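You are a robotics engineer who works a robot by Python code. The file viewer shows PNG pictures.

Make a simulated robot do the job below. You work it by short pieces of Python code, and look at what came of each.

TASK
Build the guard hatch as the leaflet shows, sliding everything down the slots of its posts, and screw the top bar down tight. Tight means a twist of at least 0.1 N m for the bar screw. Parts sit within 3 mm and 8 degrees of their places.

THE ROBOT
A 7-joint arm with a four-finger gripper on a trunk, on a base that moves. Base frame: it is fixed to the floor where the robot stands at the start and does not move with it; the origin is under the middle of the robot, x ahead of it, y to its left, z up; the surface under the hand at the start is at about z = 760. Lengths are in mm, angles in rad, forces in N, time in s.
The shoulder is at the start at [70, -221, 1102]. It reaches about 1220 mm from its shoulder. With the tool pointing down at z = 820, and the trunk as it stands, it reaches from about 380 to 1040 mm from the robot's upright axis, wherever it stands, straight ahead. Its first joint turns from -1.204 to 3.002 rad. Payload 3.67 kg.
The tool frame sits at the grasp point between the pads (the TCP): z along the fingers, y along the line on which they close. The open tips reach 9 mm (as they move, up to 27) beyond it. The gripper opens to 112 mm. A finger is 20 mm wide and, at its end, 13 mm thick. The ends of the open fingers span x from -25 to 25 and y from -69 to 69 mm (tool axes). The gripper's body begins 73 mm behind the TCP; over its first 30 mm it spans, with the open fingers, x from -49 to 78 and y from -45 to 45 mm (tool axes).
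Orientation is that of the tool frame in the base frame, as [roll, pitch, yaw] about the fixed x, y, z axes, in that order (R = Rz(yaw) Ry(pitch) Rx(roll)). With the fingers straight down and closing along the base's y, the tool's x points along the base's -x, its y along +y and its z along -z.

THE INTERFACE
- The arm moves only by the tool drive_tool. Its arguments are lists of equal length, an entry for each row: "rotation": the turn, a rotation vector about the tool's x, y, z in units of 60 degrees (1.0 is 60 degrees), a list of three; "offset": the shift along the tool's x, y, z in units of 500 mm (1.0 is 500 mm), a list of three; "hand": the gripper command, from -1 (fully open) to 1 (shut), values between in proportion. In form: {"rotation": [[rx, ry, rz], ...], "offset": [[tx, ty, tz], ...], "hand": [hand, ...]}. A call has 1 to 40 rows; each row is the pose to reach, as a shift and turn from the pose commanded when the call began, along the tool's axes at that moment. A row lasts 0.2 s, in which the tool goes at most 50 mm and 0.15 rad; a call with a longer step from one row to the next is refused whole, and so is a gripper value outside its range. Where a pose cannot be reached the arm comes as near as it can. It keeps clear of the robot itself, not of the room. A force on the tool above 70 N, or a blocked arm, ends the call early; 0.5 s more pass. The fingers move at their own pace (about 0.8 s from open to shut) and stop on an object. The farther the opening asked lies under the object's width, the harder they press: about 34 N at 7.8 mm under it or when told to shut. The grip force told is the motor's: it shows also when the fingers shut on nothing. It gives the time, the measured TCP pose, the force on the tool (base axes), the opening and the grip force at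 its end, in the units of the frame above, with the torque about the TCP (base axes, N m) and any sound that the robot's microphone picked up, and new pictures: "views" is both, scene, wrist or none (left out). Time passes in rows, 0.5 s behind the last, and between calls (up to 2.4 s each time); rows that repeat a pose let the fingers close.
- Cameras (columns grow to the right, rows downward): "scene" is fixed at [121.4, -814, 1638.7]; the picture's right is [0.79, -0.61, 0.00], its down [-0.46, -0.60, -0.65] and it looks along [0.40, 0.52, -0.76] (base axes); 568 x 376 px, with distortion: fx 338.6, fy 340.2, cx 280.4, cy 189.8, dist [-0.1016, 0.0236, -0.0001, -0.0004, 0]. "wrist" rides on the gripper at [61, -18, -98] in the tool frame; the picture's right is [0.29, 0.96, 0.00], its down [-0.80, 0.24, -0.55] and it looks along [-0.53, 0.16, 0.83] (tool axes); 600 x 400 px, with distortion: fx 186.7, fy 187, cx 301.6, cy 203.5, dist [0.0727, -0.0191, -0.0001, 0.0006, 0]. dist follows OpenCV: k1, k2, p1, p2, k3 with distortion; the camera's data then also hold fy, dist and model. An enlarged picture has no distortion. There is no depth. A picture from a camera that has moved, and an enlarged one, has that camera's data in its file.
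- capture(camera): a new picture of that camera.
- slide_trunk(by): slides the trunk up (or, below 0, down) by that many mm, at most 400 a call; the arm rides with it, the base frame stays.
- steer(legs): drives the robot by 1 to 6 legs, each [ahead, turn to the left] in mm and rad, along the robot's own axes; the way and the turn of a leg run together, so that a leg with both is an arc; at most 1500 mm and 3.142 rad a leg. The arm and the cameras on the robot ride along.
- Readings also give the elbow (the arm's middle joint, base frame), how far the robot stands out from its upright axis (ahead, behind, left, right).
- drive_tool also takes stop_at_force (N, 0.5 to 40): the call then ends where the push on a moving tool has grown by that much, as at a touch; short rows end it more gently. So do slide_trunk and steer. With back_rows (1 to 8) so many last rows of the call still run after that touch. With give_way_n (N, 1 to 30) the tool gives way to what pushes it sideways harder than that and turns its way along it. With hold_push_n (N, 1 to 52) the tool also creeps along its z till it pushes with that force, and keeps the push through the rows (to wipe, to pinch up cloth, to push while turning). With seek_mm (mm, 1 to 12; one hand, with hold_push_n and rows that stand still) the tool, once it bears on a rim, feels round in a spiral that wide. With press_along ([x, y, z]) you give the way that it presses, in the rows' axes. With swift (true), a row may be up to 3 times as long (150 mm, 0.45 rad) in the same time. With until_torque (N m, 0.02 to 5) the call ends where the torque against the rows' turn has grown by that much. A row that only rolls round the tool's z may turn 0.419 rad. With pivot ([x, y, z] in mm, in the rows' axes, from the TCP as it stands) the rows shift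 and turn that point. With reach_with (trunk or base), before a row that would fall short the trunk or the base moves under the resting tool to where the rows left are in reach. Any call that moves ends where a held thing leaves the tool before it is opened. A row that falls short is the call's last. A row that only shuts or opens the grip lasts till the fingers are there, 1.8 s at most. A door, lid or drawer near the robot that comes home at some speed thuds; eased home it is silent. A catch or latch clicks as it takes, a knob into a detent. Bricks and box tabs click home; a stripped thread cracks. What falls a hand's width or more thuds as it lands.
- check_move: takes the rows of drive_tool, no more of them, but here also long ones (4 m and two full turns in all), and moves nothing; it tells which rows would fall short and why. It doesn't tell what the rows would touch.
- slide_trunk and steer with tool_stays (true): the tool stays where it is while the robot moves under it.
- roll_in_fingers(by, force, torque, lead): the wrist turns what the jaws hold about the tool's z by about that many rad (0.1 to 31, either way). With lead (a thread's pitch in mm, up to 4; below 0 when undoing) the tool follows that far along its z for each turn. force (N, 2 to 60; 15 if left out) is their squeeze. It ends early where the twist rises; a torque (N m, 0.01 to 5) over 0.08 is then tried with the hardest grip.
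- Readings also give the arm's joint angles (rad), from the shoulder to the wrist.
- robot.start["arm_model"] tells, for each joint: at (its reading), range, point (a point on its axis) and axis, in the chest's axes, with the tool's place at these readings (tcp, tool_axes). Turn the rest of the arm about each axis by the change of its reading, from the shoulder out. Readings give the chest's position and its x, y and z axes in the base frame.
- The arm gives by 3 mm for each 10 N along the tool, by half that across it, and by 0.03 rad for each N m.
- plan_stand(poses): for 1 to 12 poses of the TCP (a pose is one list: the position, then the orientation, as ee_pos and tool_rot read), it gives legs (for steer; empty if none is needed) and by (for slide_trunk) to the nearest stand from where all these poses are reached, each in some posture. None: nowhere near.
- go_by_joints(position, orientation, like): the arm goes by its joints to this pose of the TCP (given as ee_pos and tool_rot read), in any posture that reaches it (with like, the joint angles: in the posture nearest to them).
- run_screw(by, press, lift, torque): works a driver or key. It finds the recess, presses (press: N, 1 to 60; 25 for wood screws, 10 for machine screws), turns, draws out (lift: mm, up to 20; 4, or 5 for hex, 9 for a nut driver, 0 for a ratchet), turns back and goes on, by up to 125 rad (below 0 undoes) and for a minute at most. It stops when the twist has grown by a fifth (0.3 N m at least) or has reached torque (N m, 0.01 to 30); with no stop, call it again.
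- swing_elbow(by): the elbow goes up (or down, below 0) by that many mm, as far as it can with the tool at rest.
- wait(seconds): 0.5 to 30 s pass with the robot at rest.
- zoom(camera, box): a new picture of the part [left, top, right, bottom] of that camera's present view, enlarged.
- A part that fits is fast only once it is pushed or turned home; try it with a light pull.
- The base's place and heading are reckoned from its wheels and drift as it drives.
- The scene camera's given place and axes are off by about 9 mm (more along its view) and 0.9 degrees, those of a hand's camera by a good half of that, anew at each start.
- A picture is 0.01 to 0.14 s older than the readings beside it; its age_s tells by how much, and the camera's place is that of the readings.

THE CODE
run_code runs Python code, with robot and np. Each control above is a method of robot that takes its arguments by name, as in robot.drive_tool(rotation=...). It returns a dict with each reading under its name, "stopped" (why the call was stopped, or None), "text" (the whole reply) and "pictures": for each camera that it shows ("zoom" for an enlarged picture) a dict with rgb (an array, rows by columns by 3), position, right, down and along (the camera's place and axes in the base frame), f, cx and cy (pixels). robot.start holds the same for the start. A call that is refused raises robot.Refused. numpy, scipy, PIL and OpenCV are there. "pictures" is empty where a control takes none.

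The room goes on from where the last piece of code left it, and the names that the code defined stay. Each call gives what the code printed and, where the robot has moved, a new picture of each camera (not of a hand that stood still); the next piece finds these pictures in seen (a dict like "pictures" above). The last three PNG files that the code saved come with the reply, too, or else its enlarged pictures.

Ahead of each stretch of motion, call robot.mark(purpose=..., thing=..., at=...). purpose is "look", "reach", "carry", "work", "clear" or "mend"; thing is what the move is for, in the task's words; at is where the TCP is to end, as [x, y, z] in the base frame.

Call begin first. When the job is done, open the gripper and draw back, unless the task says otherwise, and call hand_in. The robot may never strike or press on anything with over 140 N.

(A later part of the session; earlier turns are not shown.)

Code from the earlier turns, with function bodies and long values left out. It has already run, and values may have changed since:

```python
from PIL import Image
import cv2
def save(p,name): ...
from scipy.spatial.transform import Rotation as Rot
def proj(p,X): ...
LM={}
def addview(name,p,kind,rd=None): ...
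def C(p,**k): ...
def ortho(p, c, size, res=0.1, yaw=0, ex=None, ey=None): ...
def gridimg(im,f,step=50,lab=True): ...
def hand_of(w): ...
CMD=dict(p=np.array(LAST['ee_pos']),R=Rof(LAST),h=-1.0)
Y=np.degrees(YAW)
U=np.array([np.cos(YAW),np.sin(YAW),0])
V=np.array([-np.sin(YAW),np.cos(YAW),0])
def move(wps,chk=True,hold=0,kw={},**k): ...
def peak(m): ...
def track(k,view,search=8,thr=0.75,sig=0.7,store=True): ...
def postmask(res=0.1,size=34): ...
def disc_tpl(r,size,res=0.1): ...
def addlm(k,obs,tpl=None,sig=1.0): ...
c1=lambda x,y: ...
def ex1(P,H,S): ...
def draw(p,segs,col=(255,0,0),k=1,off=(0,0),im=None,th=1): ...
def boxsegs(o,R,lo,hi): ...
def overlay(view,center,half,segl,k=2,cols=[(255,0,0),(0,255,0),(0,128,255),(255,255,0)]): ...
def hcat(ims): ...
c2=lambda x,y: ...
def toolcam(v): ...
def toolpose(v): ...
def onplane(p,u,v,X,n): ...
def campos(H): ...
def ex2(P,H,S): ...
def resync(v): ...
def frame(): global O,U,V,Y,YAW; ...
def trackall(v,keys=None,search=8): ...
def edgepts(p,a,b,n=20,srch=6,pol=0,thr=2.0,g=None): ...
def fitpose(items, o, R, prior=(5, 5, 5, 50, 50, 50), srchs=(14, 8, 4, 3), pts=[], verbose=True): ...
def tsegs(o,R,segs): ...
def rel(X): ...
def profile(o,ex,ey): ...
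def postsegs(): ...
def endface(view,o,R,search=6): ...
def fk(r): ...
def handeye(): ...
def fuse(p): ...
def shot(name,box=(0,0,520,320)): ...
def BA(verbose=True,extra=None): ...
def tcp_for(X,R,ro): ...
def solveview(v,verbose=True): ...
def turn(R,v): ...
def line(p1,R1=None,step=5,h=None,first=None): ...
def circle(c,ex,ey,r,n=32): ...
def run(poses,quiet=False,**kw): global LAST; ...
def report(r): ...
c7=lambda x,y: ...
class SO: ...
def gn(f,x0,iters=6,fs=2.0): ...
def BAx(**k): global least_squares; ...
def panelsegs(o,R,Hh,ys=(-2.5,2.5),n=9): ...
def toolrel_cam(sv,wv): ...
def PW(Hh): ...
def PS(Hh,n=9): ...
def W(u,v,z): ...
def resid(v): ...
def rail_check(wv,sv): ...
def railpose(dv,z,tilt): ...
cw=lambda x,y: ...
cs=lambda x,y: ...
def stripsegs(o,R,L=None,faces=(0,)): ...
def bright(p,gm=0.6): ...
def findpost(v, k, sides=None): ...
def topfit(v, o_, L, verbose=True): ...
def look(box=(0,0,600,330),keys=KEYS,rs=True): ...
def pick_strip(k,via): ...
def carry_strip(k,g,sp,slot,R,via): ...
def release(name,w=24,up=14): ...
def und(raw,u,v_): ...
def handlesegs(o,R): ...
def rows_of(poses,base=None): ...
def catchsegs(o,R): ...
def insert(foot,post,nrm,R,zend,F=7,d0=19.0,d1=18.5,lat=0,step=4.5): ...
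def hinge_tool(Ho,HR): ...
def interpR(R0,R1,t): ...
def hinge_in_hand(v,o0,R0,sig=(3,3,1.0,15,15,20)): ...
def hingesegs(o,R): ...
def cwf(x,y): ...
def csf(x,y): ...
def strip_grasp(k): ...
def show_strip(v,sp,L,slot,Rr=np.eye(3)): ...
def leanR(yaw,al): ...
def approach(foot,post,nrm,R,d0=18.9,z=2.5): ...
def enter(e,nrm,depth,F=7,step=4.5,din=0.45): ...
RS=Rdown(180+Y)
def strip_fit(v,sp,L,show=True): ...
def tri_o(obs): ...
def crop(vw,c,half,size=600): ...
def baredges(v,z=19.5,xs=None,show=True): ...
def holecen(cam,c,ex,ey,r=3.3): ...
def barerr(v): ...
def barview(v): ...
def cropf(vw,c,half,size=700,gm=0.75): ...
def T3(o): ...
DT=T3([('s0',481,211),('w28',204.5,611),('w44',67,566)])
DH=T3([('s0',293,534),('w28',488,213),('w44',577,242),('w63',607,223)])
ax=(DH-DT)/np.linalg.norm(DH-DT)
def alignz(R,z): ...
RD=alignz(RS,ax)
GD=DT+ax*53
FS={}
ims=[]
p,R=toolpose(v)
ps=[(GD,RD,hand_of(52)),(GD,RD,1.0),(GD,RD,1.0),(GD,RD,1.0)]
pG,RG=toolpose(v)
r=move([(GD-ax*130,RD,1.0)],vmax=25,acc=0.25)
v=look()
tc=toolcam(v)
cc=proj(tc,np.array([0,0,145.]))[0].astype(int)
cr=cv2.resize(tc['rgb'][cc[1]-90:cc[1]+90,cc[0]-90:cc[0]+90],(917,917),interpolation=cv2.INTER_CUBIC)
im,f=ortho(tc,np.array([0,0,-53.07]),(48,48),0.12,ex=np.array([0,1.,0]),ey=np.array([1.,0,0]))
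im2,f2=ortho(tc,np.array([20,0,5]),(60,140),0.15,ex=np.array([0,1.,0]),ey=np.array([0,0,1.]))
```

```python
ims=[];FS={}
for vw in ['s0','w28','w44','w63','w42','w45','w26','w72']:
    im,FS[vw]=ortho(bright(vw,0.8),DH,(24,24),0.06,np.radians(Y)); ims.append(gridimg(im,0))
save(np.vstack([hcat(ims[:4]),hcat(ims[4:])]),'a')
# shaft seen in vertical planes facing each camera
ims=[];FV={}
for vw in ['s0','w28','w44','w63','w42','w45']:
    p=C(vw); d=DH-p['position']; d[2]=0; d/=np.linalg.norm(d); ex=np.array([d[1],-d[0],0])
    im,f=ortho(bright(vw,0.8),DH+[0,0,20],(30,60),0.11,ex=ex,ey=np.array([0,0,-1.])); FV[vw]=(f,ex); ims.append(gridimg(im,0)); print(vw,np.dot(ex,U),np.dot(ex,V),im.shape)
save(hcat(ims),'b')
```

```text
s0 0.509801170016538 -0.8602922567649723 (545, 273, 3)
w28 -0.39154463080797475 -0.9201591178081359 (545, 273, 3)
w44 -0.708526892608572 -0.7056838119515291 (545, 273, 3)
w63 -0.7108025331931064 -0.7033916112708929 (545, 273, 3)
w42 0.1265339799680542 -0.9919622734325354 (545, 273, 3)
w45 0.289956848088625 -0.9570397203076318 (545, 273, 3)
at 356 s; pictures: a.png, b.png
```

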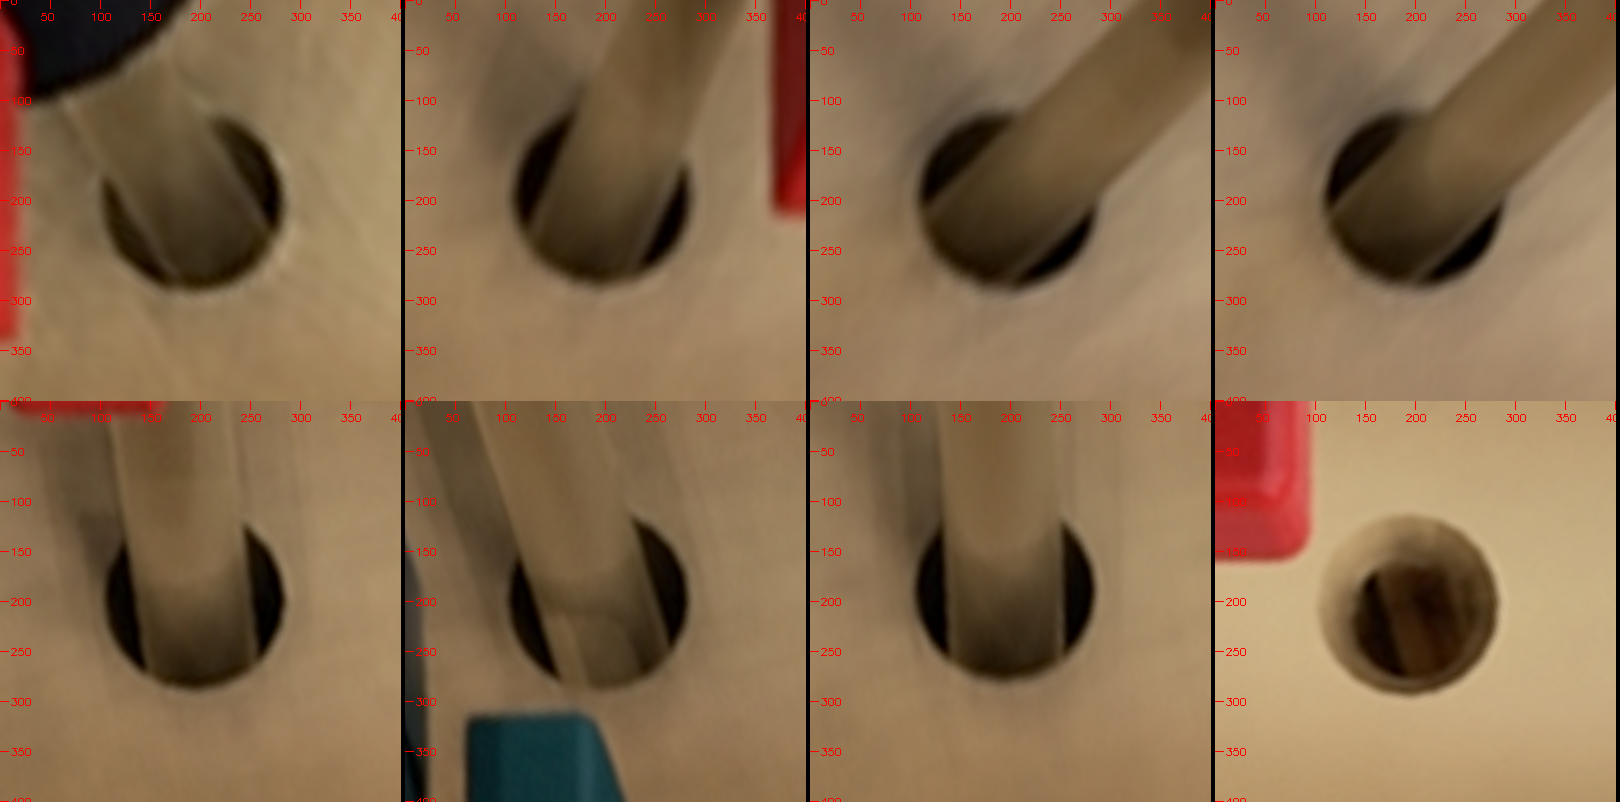

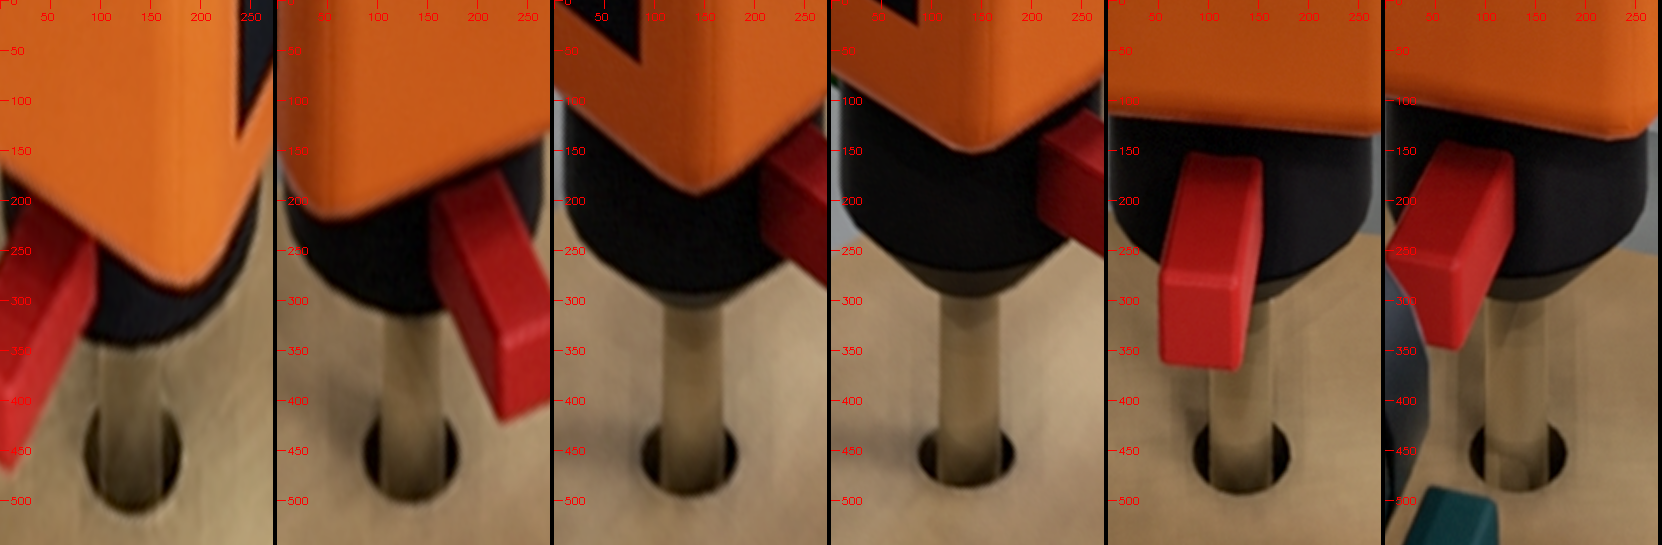

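```python
TIP=np.array([1.2,0.4,162.5])
RV=RS@Rot.from_rotvec([0,-0.005,0]).as_matrix()   # driver axis upright
print(RV@np.array([0.005,0,1]))
H2=LM['scr2']+[0,0,7]-RV@TIP
robot.mark(purpose='reach',thing='bar screw',at=H2.tolist())
wps=[(W(130,-140,1090),RV,1.0),(W(100,215,1090),RV,1.0),(W(-64,208,1060),RV,1.0),(H2+[0,0,40],RV,1.0),(H2,RV,1.0)]
r=move(wps,rad=[60,70,45,10])
v=look()
def tipview(v,X,half=22,k=None):
    p,R=toolpose(v); t=p+R@TIP; print('tip-target',rel(t)-rel(X),'lean',np.round((R@np.array([0.005,0,1]))[:2]*1e3,1))
    b=bright(v,0.8); e1,e2=U,V
    segs=[circle(t,e1,e2,2.5),circle(X,e1,e2,3.3)]
    return hcat([overlay(b,X,half,[],5),overlay(b,X,half,segs,5)])
save(tipview(v,LM['scr2']),'a')
```

```text
[ 0. -0. -1.]
t 360.6 pos [ 572.  -145.4  950.9] rel [-66.79 195.16 -65.  ] err [-2.99  1.49 -0.7 ] aerr [-1.43  4.55 -0.03] F [-0.2, -0.6, -3.1] M [0.01, -0.02, 0.0] w 42.1 gf 34.3 | stopped: None
w73 leaf 2 ['sbA', 'sbB', 'bFR', 'prack']
w73 V [ 0.01 -0.08  0.82  0.14 -0.23 -0.37] rms 0.36514994713902016
resync dp [-2.45  0.23  0.73] da [-2.01  1.04 -1.21]
tip-target [-2.5  -0.79  7.73] lean [-1. -2.]
at 361 s; pictures: scene, wrist, a.png
```

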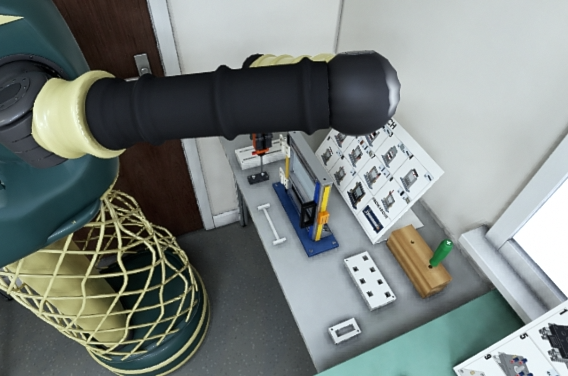

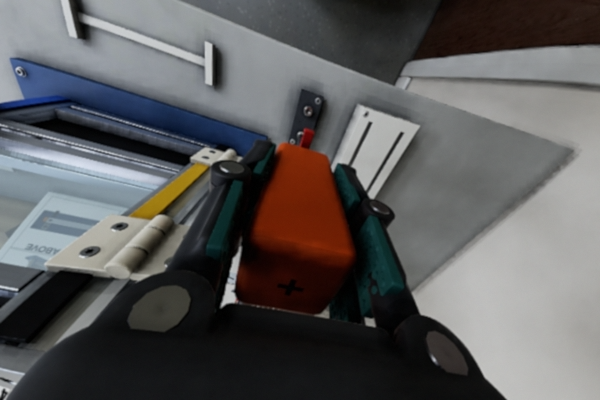

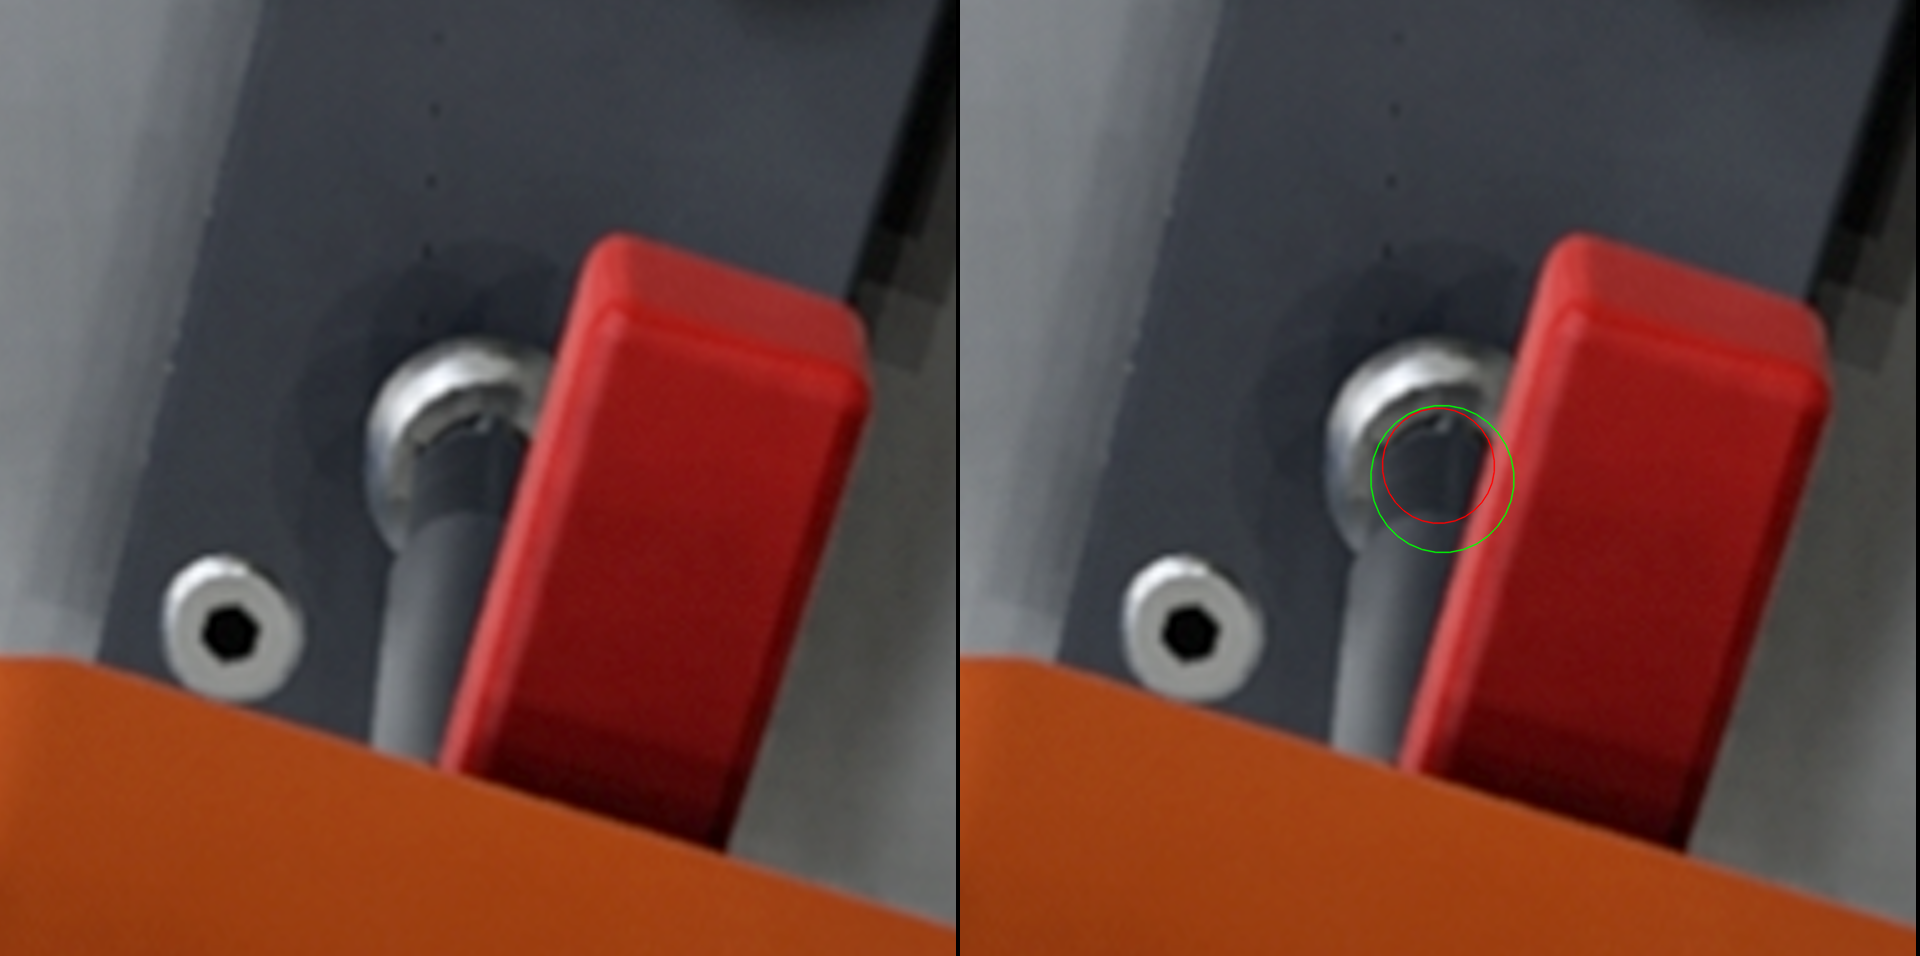

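```python
z=robot.zoom(camera='scene',box=[215,130,310,193])['pictures']['zoom']
addview('s73',z,'s'); print(z['rgb'].shape,z['f'])
p,R=toolpose(v); t=p+R@TIP
b=bright('s73',0.7)
segs=[circle(t,U,V,2.5),circle(LM['scr2'],U,V,4)+circle(LM['scr1'],U,V,4) if isinstance(circle(t,U,V,2.5),list) else circle(LM['scr2'],U,V,4),circle(LM['sbA'],U,V,3),circle(LM['sbB'],U,V,3)]
save(hcat([overlay(b,LM['scr2']+[0,0,10],50,[],4),overlay(b,LM['scr2']+[0,0,10],50,segs,4)]),'a')
```

```text
(377, 568, 3) 2012.7
at 361 s; pictures: a.png
```

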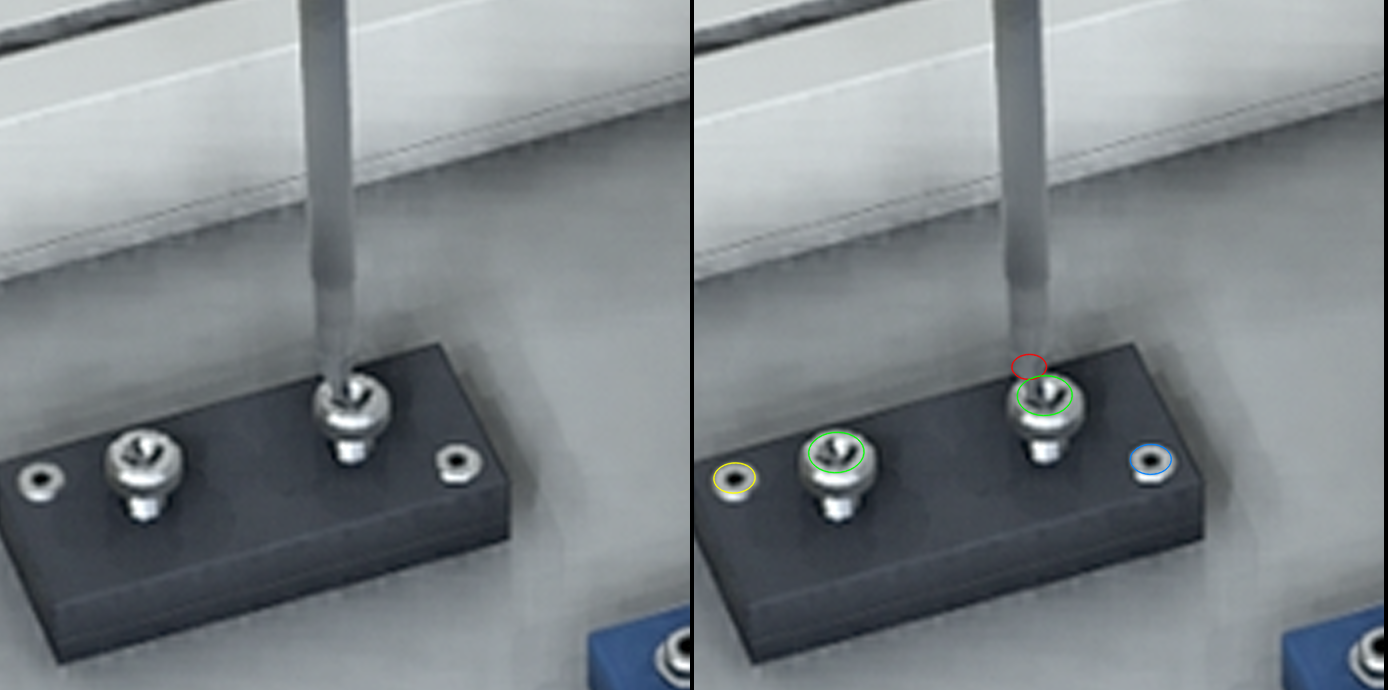

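```python
p_=C('s73'); d=t-p_['position']; d[2]=0; d/=np.linalg.norm(d); ex=np.array([d[1],-d[0],0])
im,f=ortho(bright('s73',0.8),t,(24,44),0.05,ex=ex,ey=np.array([0,0,-1.]))
im=np.clip((im.astype(float)-60)*2.2,0,255).astype(np.uint8)
save(gridimg(im,0),'a'); print(im.shape)
```

```text
(881, 481, 3)
at 361 s; pictures: a.png
```

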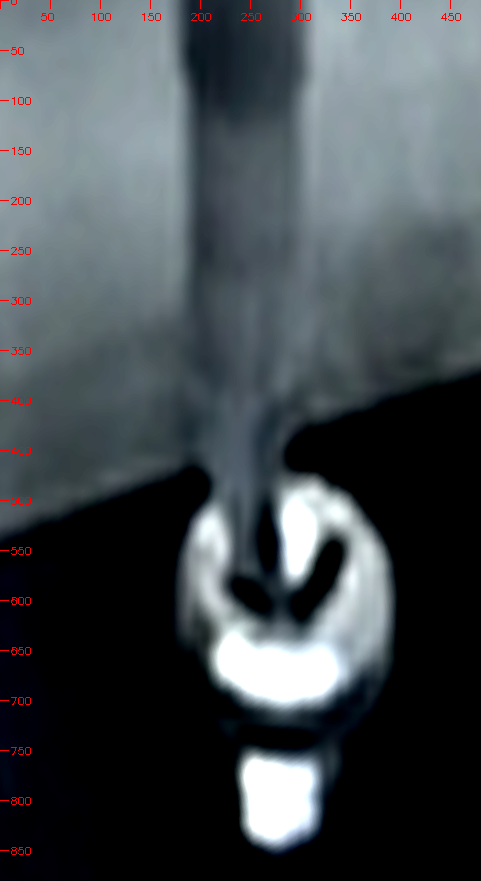

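```python
TIP=np.array([1.2,0.4,168.5])
H2=LM['scr2']+[0,0,5]-RV@TIP
r=run(line(H2,RV,step=2.5))
v=look(); im=tipview(v,LM['scr2'])
p,R=toolpose(v); e=p+R@TIP-LM['scr2']
if np.hypot(*e[:2])<1.9:
    robot.mark(purpose='work',thing='bar screw',at=(H2+[0,0,12]).tolist())
    r=robot.run_screw(by=6.3,press=6,lift=20,torque=0.3); LAST=r
    print(r['text'])
    v=look()
    im=tipview(v,LM['scr2'])
z=robot.zoom(camera='scene',box=[215,130,310,193])['pictures']['zoom']; addview('s74',z,'s')
save(im,'a'); save(overlay(bright('s74',0.7),LM['scr2']+[0,0,10],50,[],5),'b')
```

```text
t 361.4 pos [ 574.6 -146.3  954.8] rel [-64.05 194.98 -61.1 ] err [-0.36  0.58 -0.8 ] aerr [-1.43  4.55 -0.03] F [-0.5, 1.3, -3.2] M [0.07, 0.02, 0.01] w 42.1 gf 33.6 | stopped: None
w74 leaf 1 ['sbA', 'sbB', 'bFR', 'prack']
w74 V [-0.15  0.47  0.88 -0.44 -0.94 -0.17] rms 0.3269014888179699
resync dp [ 0.32  0.18 -0.25] da [-1.82  2.39 -1.16]
tip-target [-0.05 -0.14  4.75] lean [-2.4 -1.8]
clock: 455.0
ee_pos: [572.0, -147.1, 946.1]
tool_rot: [3.136, 0.002, 1.72]
ft_force: [0.2, -0.3, -2.7]
moment: [0.01, 0.0, -0.02]
width: 42.1
grasp_force: 33.1
joint angles: [2.356, -0.059, 0.131, 2.196, -0.311, -0.164, 1.861]
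elbow: [464.8, -185.1, 1636.5]
trunk travel left (down, up): [-742.0, 98.0]
robot x, y, heading: [0.2, 3.9, -0.001]
stands out: [634.0, 280.0, 300.0, 300.0]
chest position: [0.5, -0.4, 1294.7]
chest axes: [[1.0, 0.0, -0.0004], [0.0, 1.0, 0.0003], [0.0004, -0.0003, 1.0]]
turned: 0.0
stopped: the bit has found no recess
w75 leaf 7 ['sbB', 'prack']
w75 V [ 0.07 -0.38  0.48  0.36  1.12  0.3 ] rms 0.4616754721396611
resync dp [-3.02 -2.61 -8.54] da [    7.42    -3.77 -1149.65]
tip-target [-0.94 -1.9  -3.78] lean [4.2 5.4]
at 455 s; pictures: scene, wrist, a.png, b.png
```

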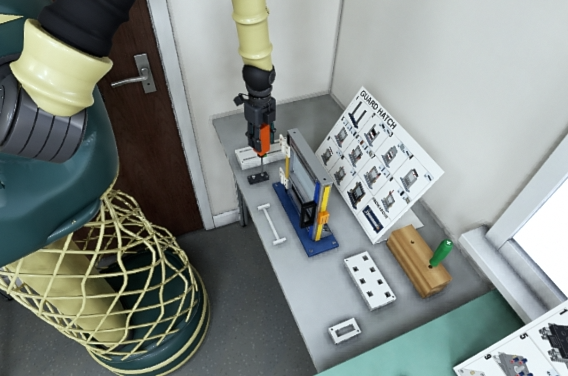

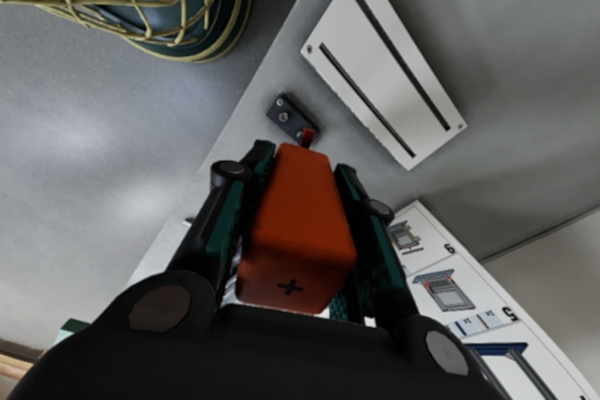

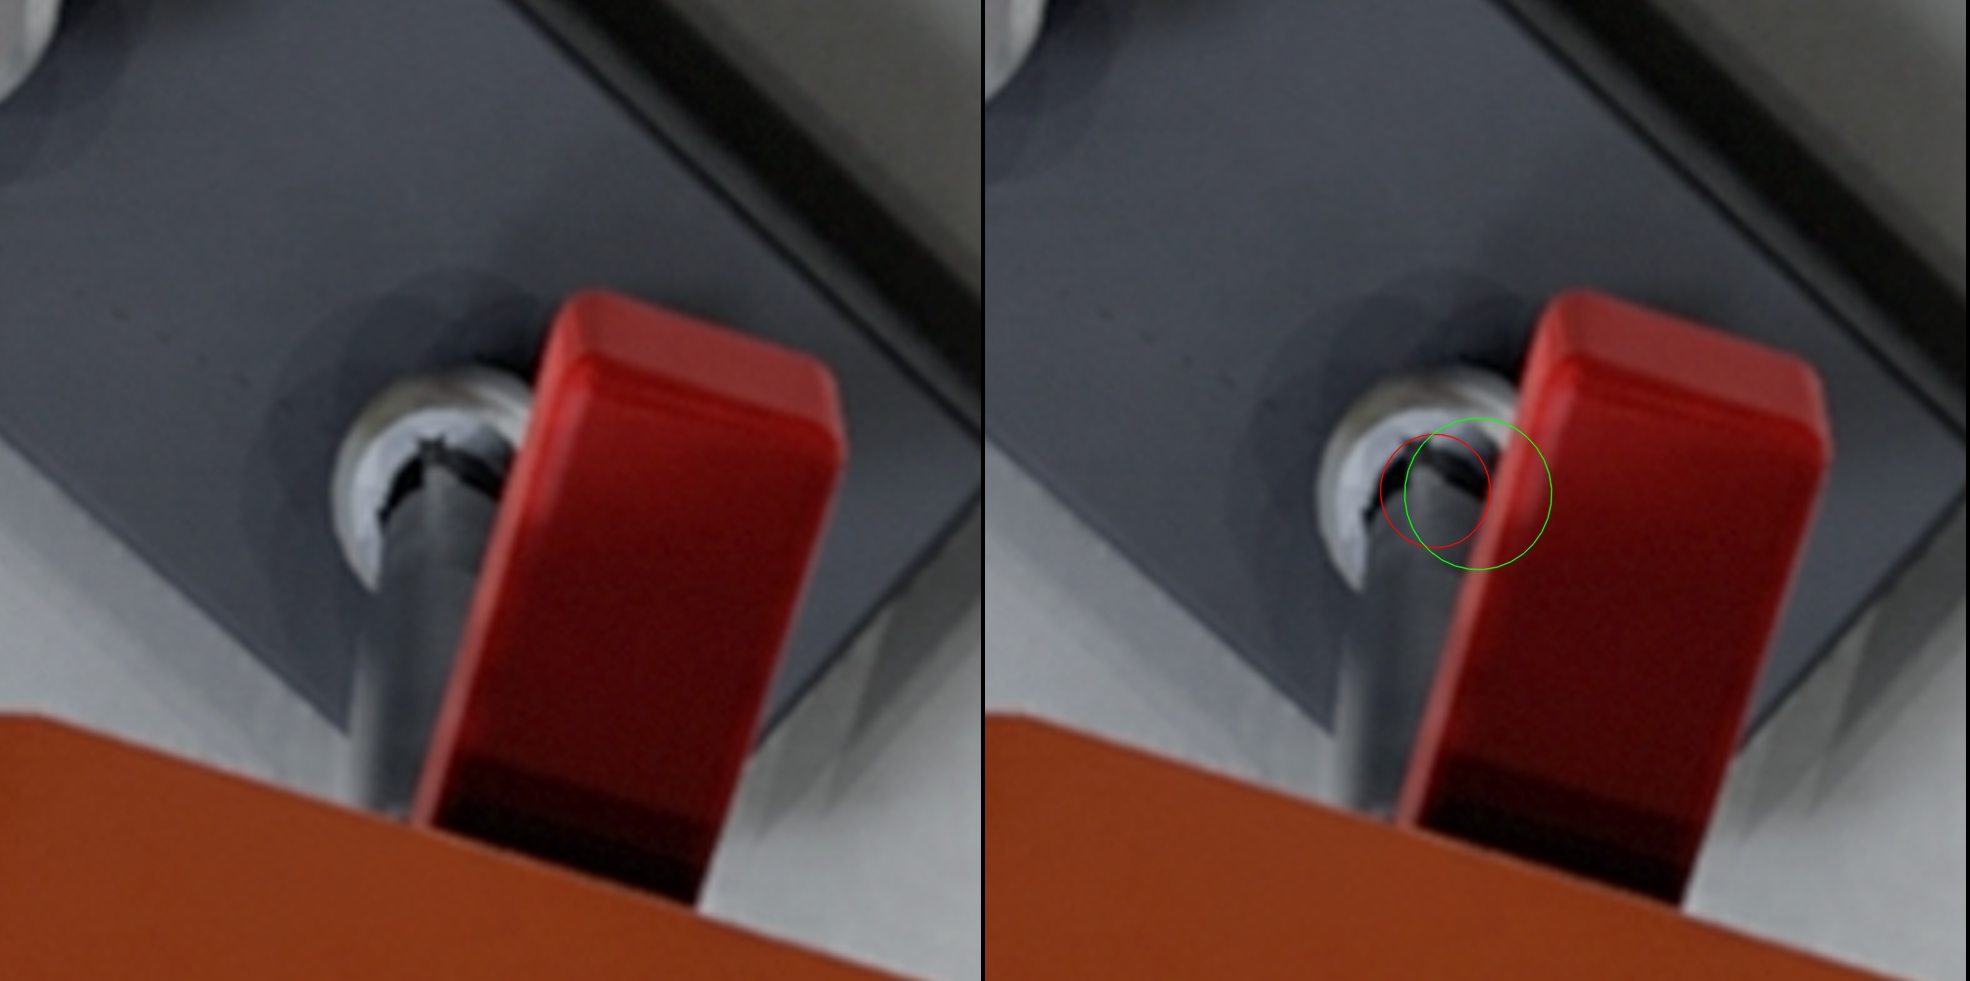

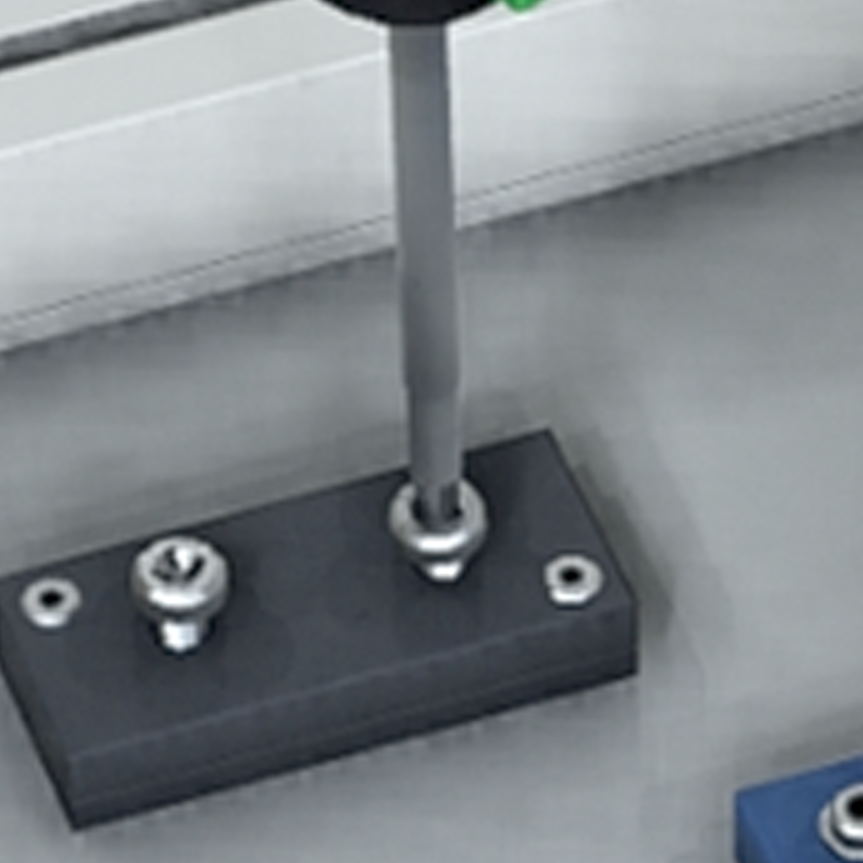

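```python
Rc=alignz(CMD['R'],np.array([0,0,-1.]))@Rot.from_rotvec([0,-0.005,0]).as_matrix()
p,R=toolpose(v); t=p+R@TIP
c0=np.r_[LM['scr2'][:2],t[2]]-Rc@TIP
robot.mark(purpose='carry',thing='bar screw',at=(c0+[0,0,26]).tolist())
ps=[(CMD['p']*0.5+c0*0.5,Rc,1.0),(c0,Rc,1.0)]+[(c0+[0,0,z],Rc,1.0) for z in(1.5,4,7,11,15,20,26)]
r=run(ps)
v=look()
im=tipview(v,LM['scr2'])
z=robot.zoom(camera='scene',box=[215,130,310,193])['pictures']['zoom']; addview('s75',z,'s')
save(im,'a'); save(overlay(bright('s75',0.7),LM['scr2']+[0,0,10],50,[],5),'b')
```

```text
t 457.2 pos [ 574.8 -146.   974.3] rel [-63.94 195.32 -41.6 ] err [0.42 0.81 1.48] aerr [-1.38  2.41  1.79] F [-0.7, 0.5, -3.2] M [-0.03, 0.0, 0.0] w 42.1 gf 33.5 | stopped: None
w76 leaf 6 ['sbB', 'prack']
w76 V [ 0.1   0.71  0.1   0.35 -0.32 -0.24] rms 0.27442751266705895
resync dp [ 0.09 -0.    1.23] da [-0.25  2.34  0.75]
tip-target [-0.28 -0.13 23.45] lean [-2.3 -0.3]
at 457 s; pictures: scene, wrist, a.png, b.png
```

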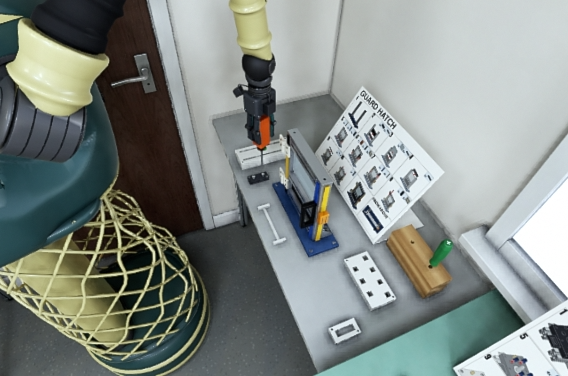

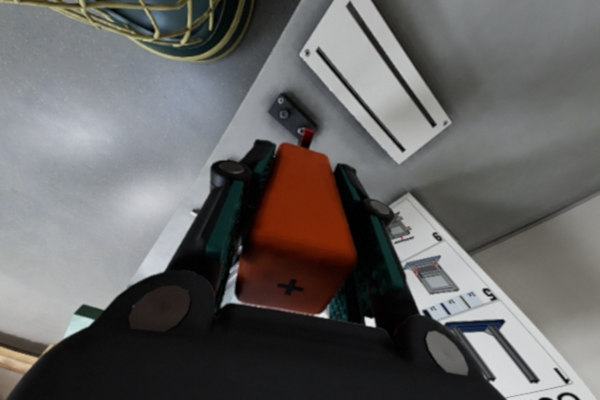

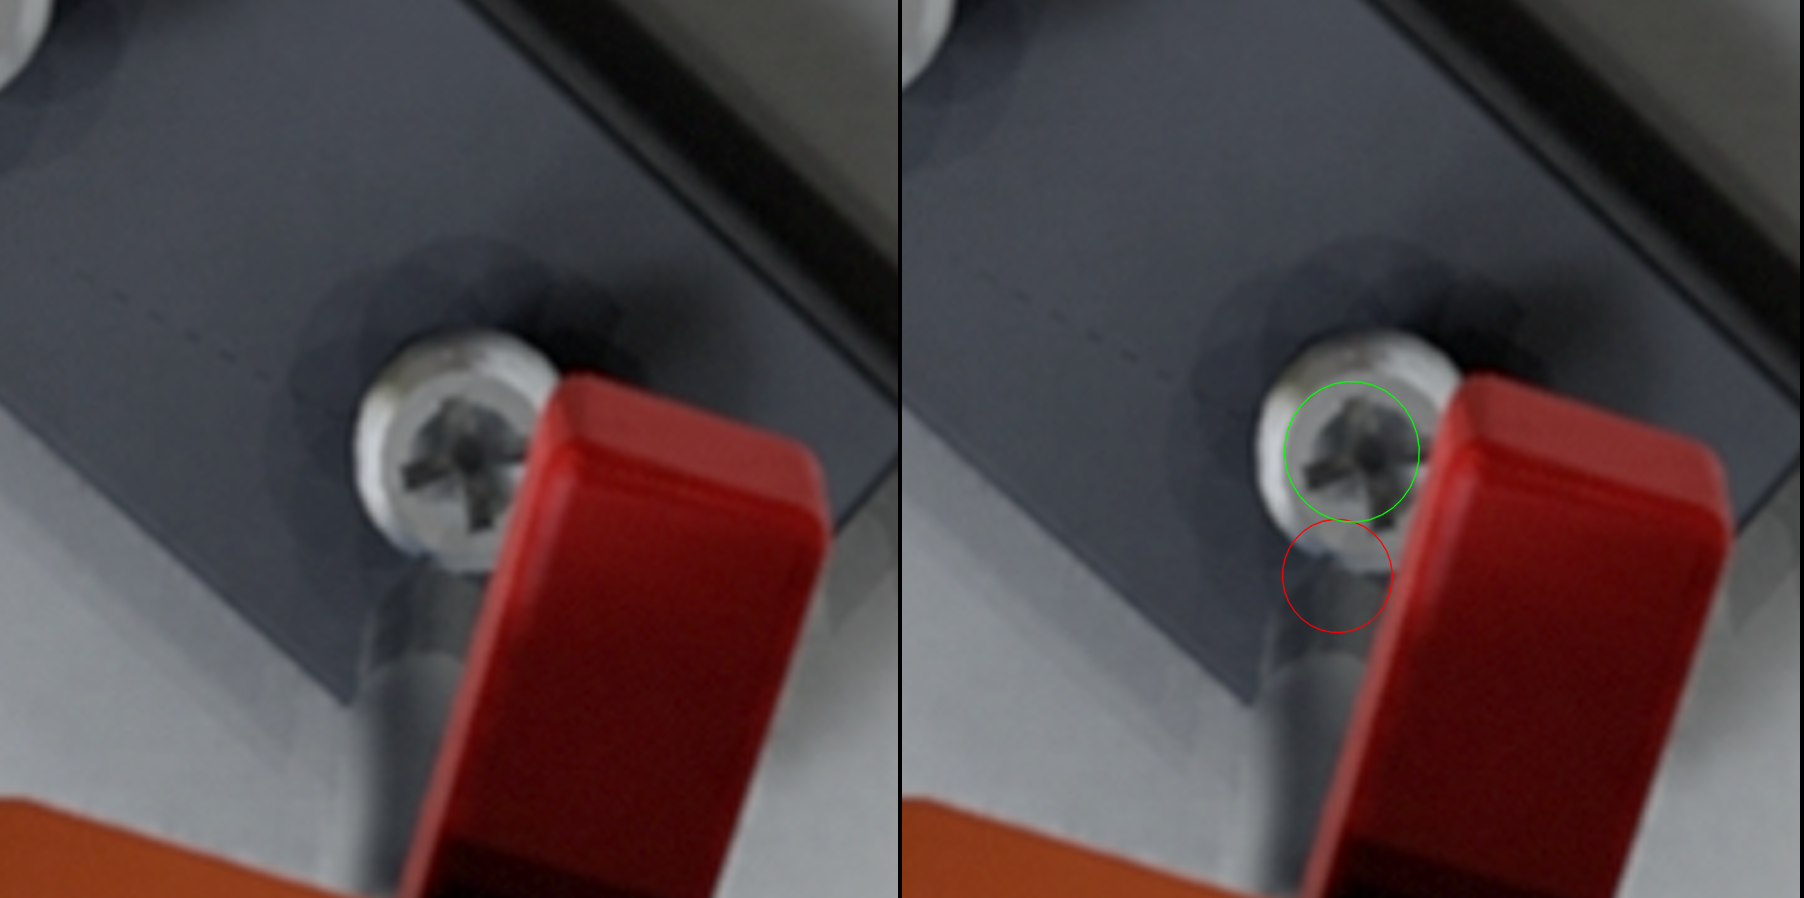

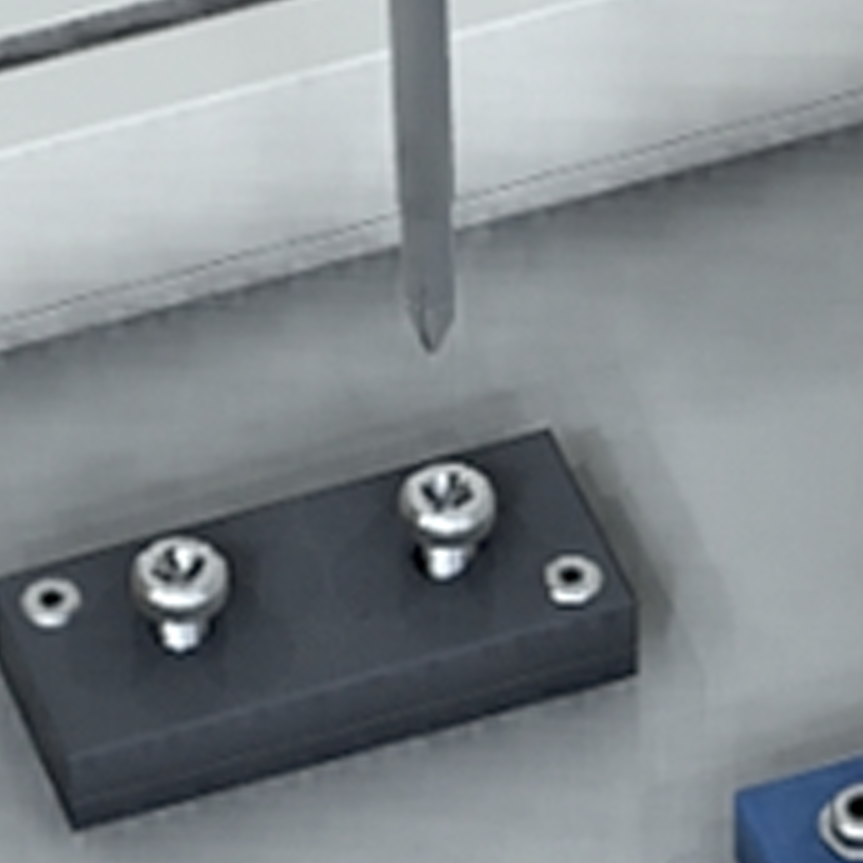

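```python
p,R=toolpose(v); t=p+R@TIP
p_=C('s75'); d=t-p_['position']; d[2]=0; d/=np.linalg.norm(d); ex=np.array([d[1],-d[0],0])
im,f=ortho(bright('s75',0.9),t,(20,30),0.05,ex=ex,ey=np.array([0,0,-1.]))
im=np.clip((im.astype(float)-60)*2.0,0,255).astype(np.uint8)
FS={}
im2,FS['s75']=ortho(bright('s75',0.9),LM['scr2'],(20,30),0.05,np.radians(Y))
im3,FS[v]=ortho(bright(v,0.8),LM['scr2'],(20,30),0.05,np.radians(Y))
im5,_=ortho(bright('s75',0.9),LM['scr1'],(20,30),0.05,np.radians(Y))
save(hcat([gridimg(i,0) for i in(im,im2,im3,im5)]),'a')
ims=[]
for vw in ['w72','w73','w74','w75','w76']:
    tc=toolcam(vw); tc['rgb']=bright(vw,0.6)['rgb']
    i_,_=ortho(tc,np.array([1.2,0.4,163]),(12,16),0.04,ex=np.array([0,1.,0]),ey=np.array([-1.,0,0])); ims.append(gridimg(i_,0))
save(hcat(ims),'b'); print(v,np.degrees(np.arctan2(R[1,0],R[0,0]))-Y)
```

```text
w76 114.10667453956081
at 457 s; pictures: a.png, b.png
```

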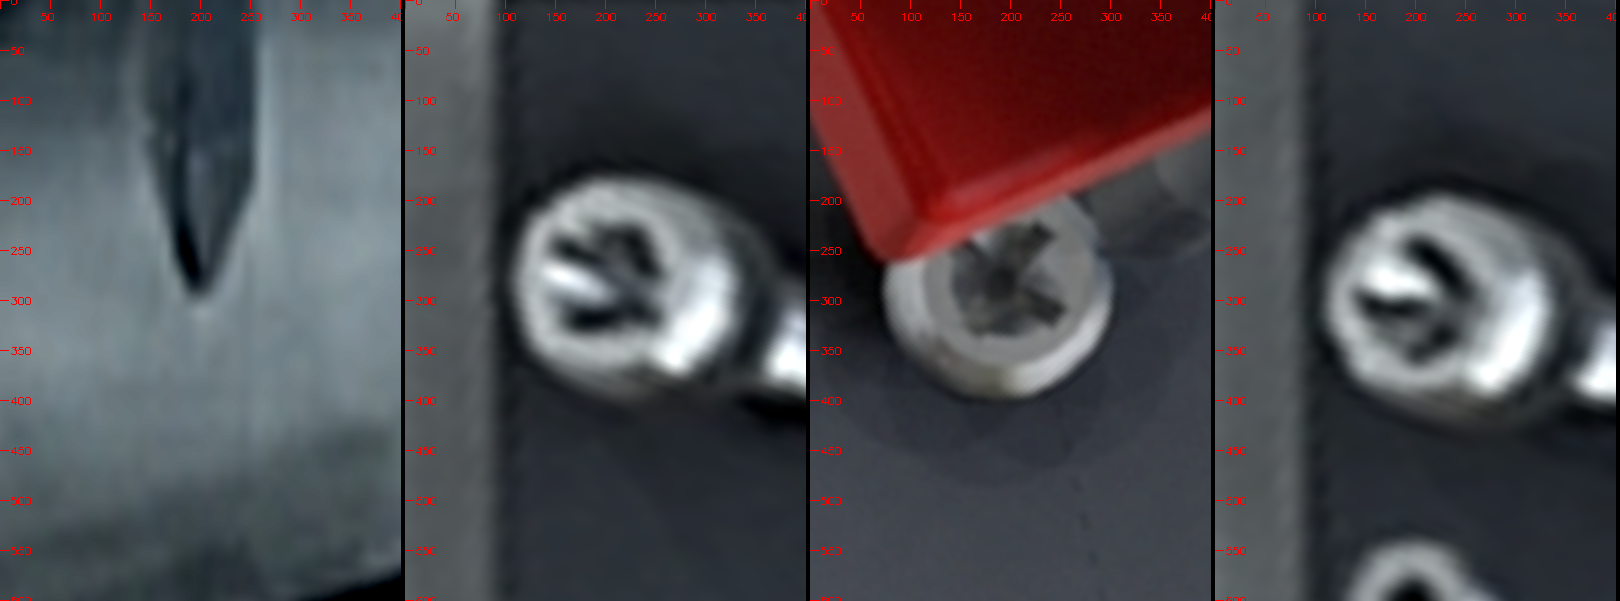

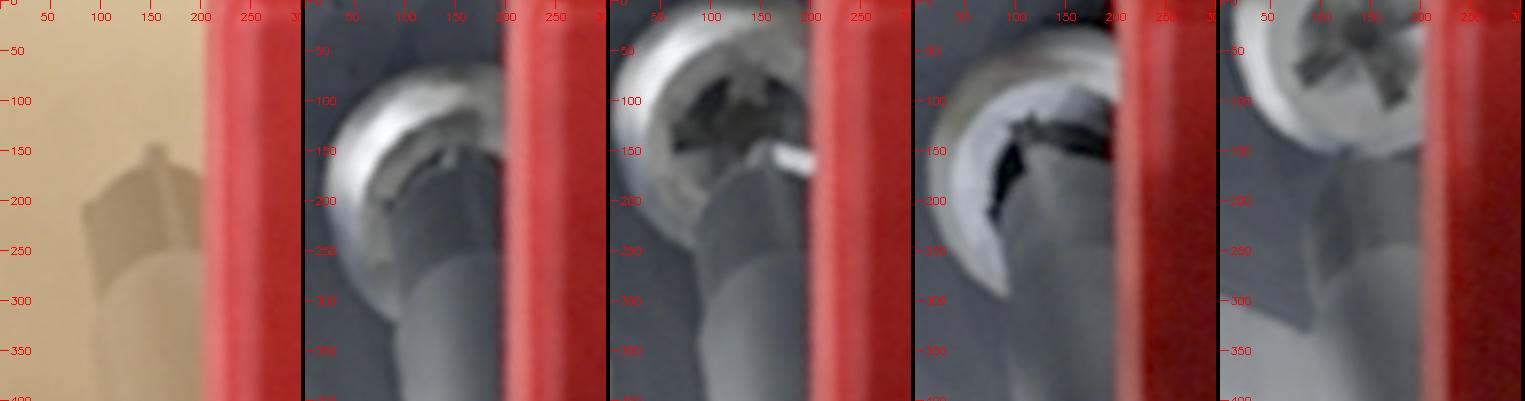

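```python
Rc=alignz(CMD['R'],np.array([0,0,-1.]))@Rot.from_rotvec([0,-0.005,0]).as_matrix()
X=LM['scr2']+U*0.6
c0=X-Rc@TIP
robot.mark(purpose='mend',thing='bar screw',at=(c0+[0,0,-5]).tolist())
ps=[(c0+[0,0,z],Rc,1.0) for z in(19,14,9,5,2,0,-1,-2,-3,-3.7,-4.4,-5.1,-5.8,-6.5,-7.2,-7.9)]
r=run(ps,stop_at_force=5)
r2=robot.wait(seconds=0.5); print(r2['ft_force'],r2['moment'],[ (k,r2[k]) for k in r2 if 'mean' in k or 'sound' in k])
v=look(rs=False)
im=tipview(v,LM['scr2'])
z=robot.zoom(camera='scene',box=[215,130,310,193])['pictures']['zoom']; addview('s77',z,'s')
save(im,'a'); save(overlay(bright('s77',0.7),LM['scr2']+[0,0,10],50,[],5),'b')
```

```text
t 460.2 pos [ 576.1 -144.4  946.2] rel [-63.11 197.21 -69.7 ] err [1.14 2.57 0.  ] aerr [-0.39  2.56 -1.97] F [-0.5, -0.7, -2.5] M [-0.04, 0.04, 0.0] w 42.1 gf 33.6 | stopped: stopped in row 13: the force on the tool changed by as much as was asked; the commanded pose now lies on the row's line, as far along as the tool got
[0.1, -0.3, -0.9] [0.0, -0.01, 0.02] [('mean force', [-0.04, -0.07, -2.12])]
w77 leaf 7 ['sbB', 'prack']
w77 V [-0.19 -0.58  0.5  -0.55  0.15  0.88] rms 0.342049063819218
tip-target [ 0.85  0.37 -4.33] lean [-2.6 -0.9]
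at 461 s; pictures: scene, wrist, a.png, b.png
```

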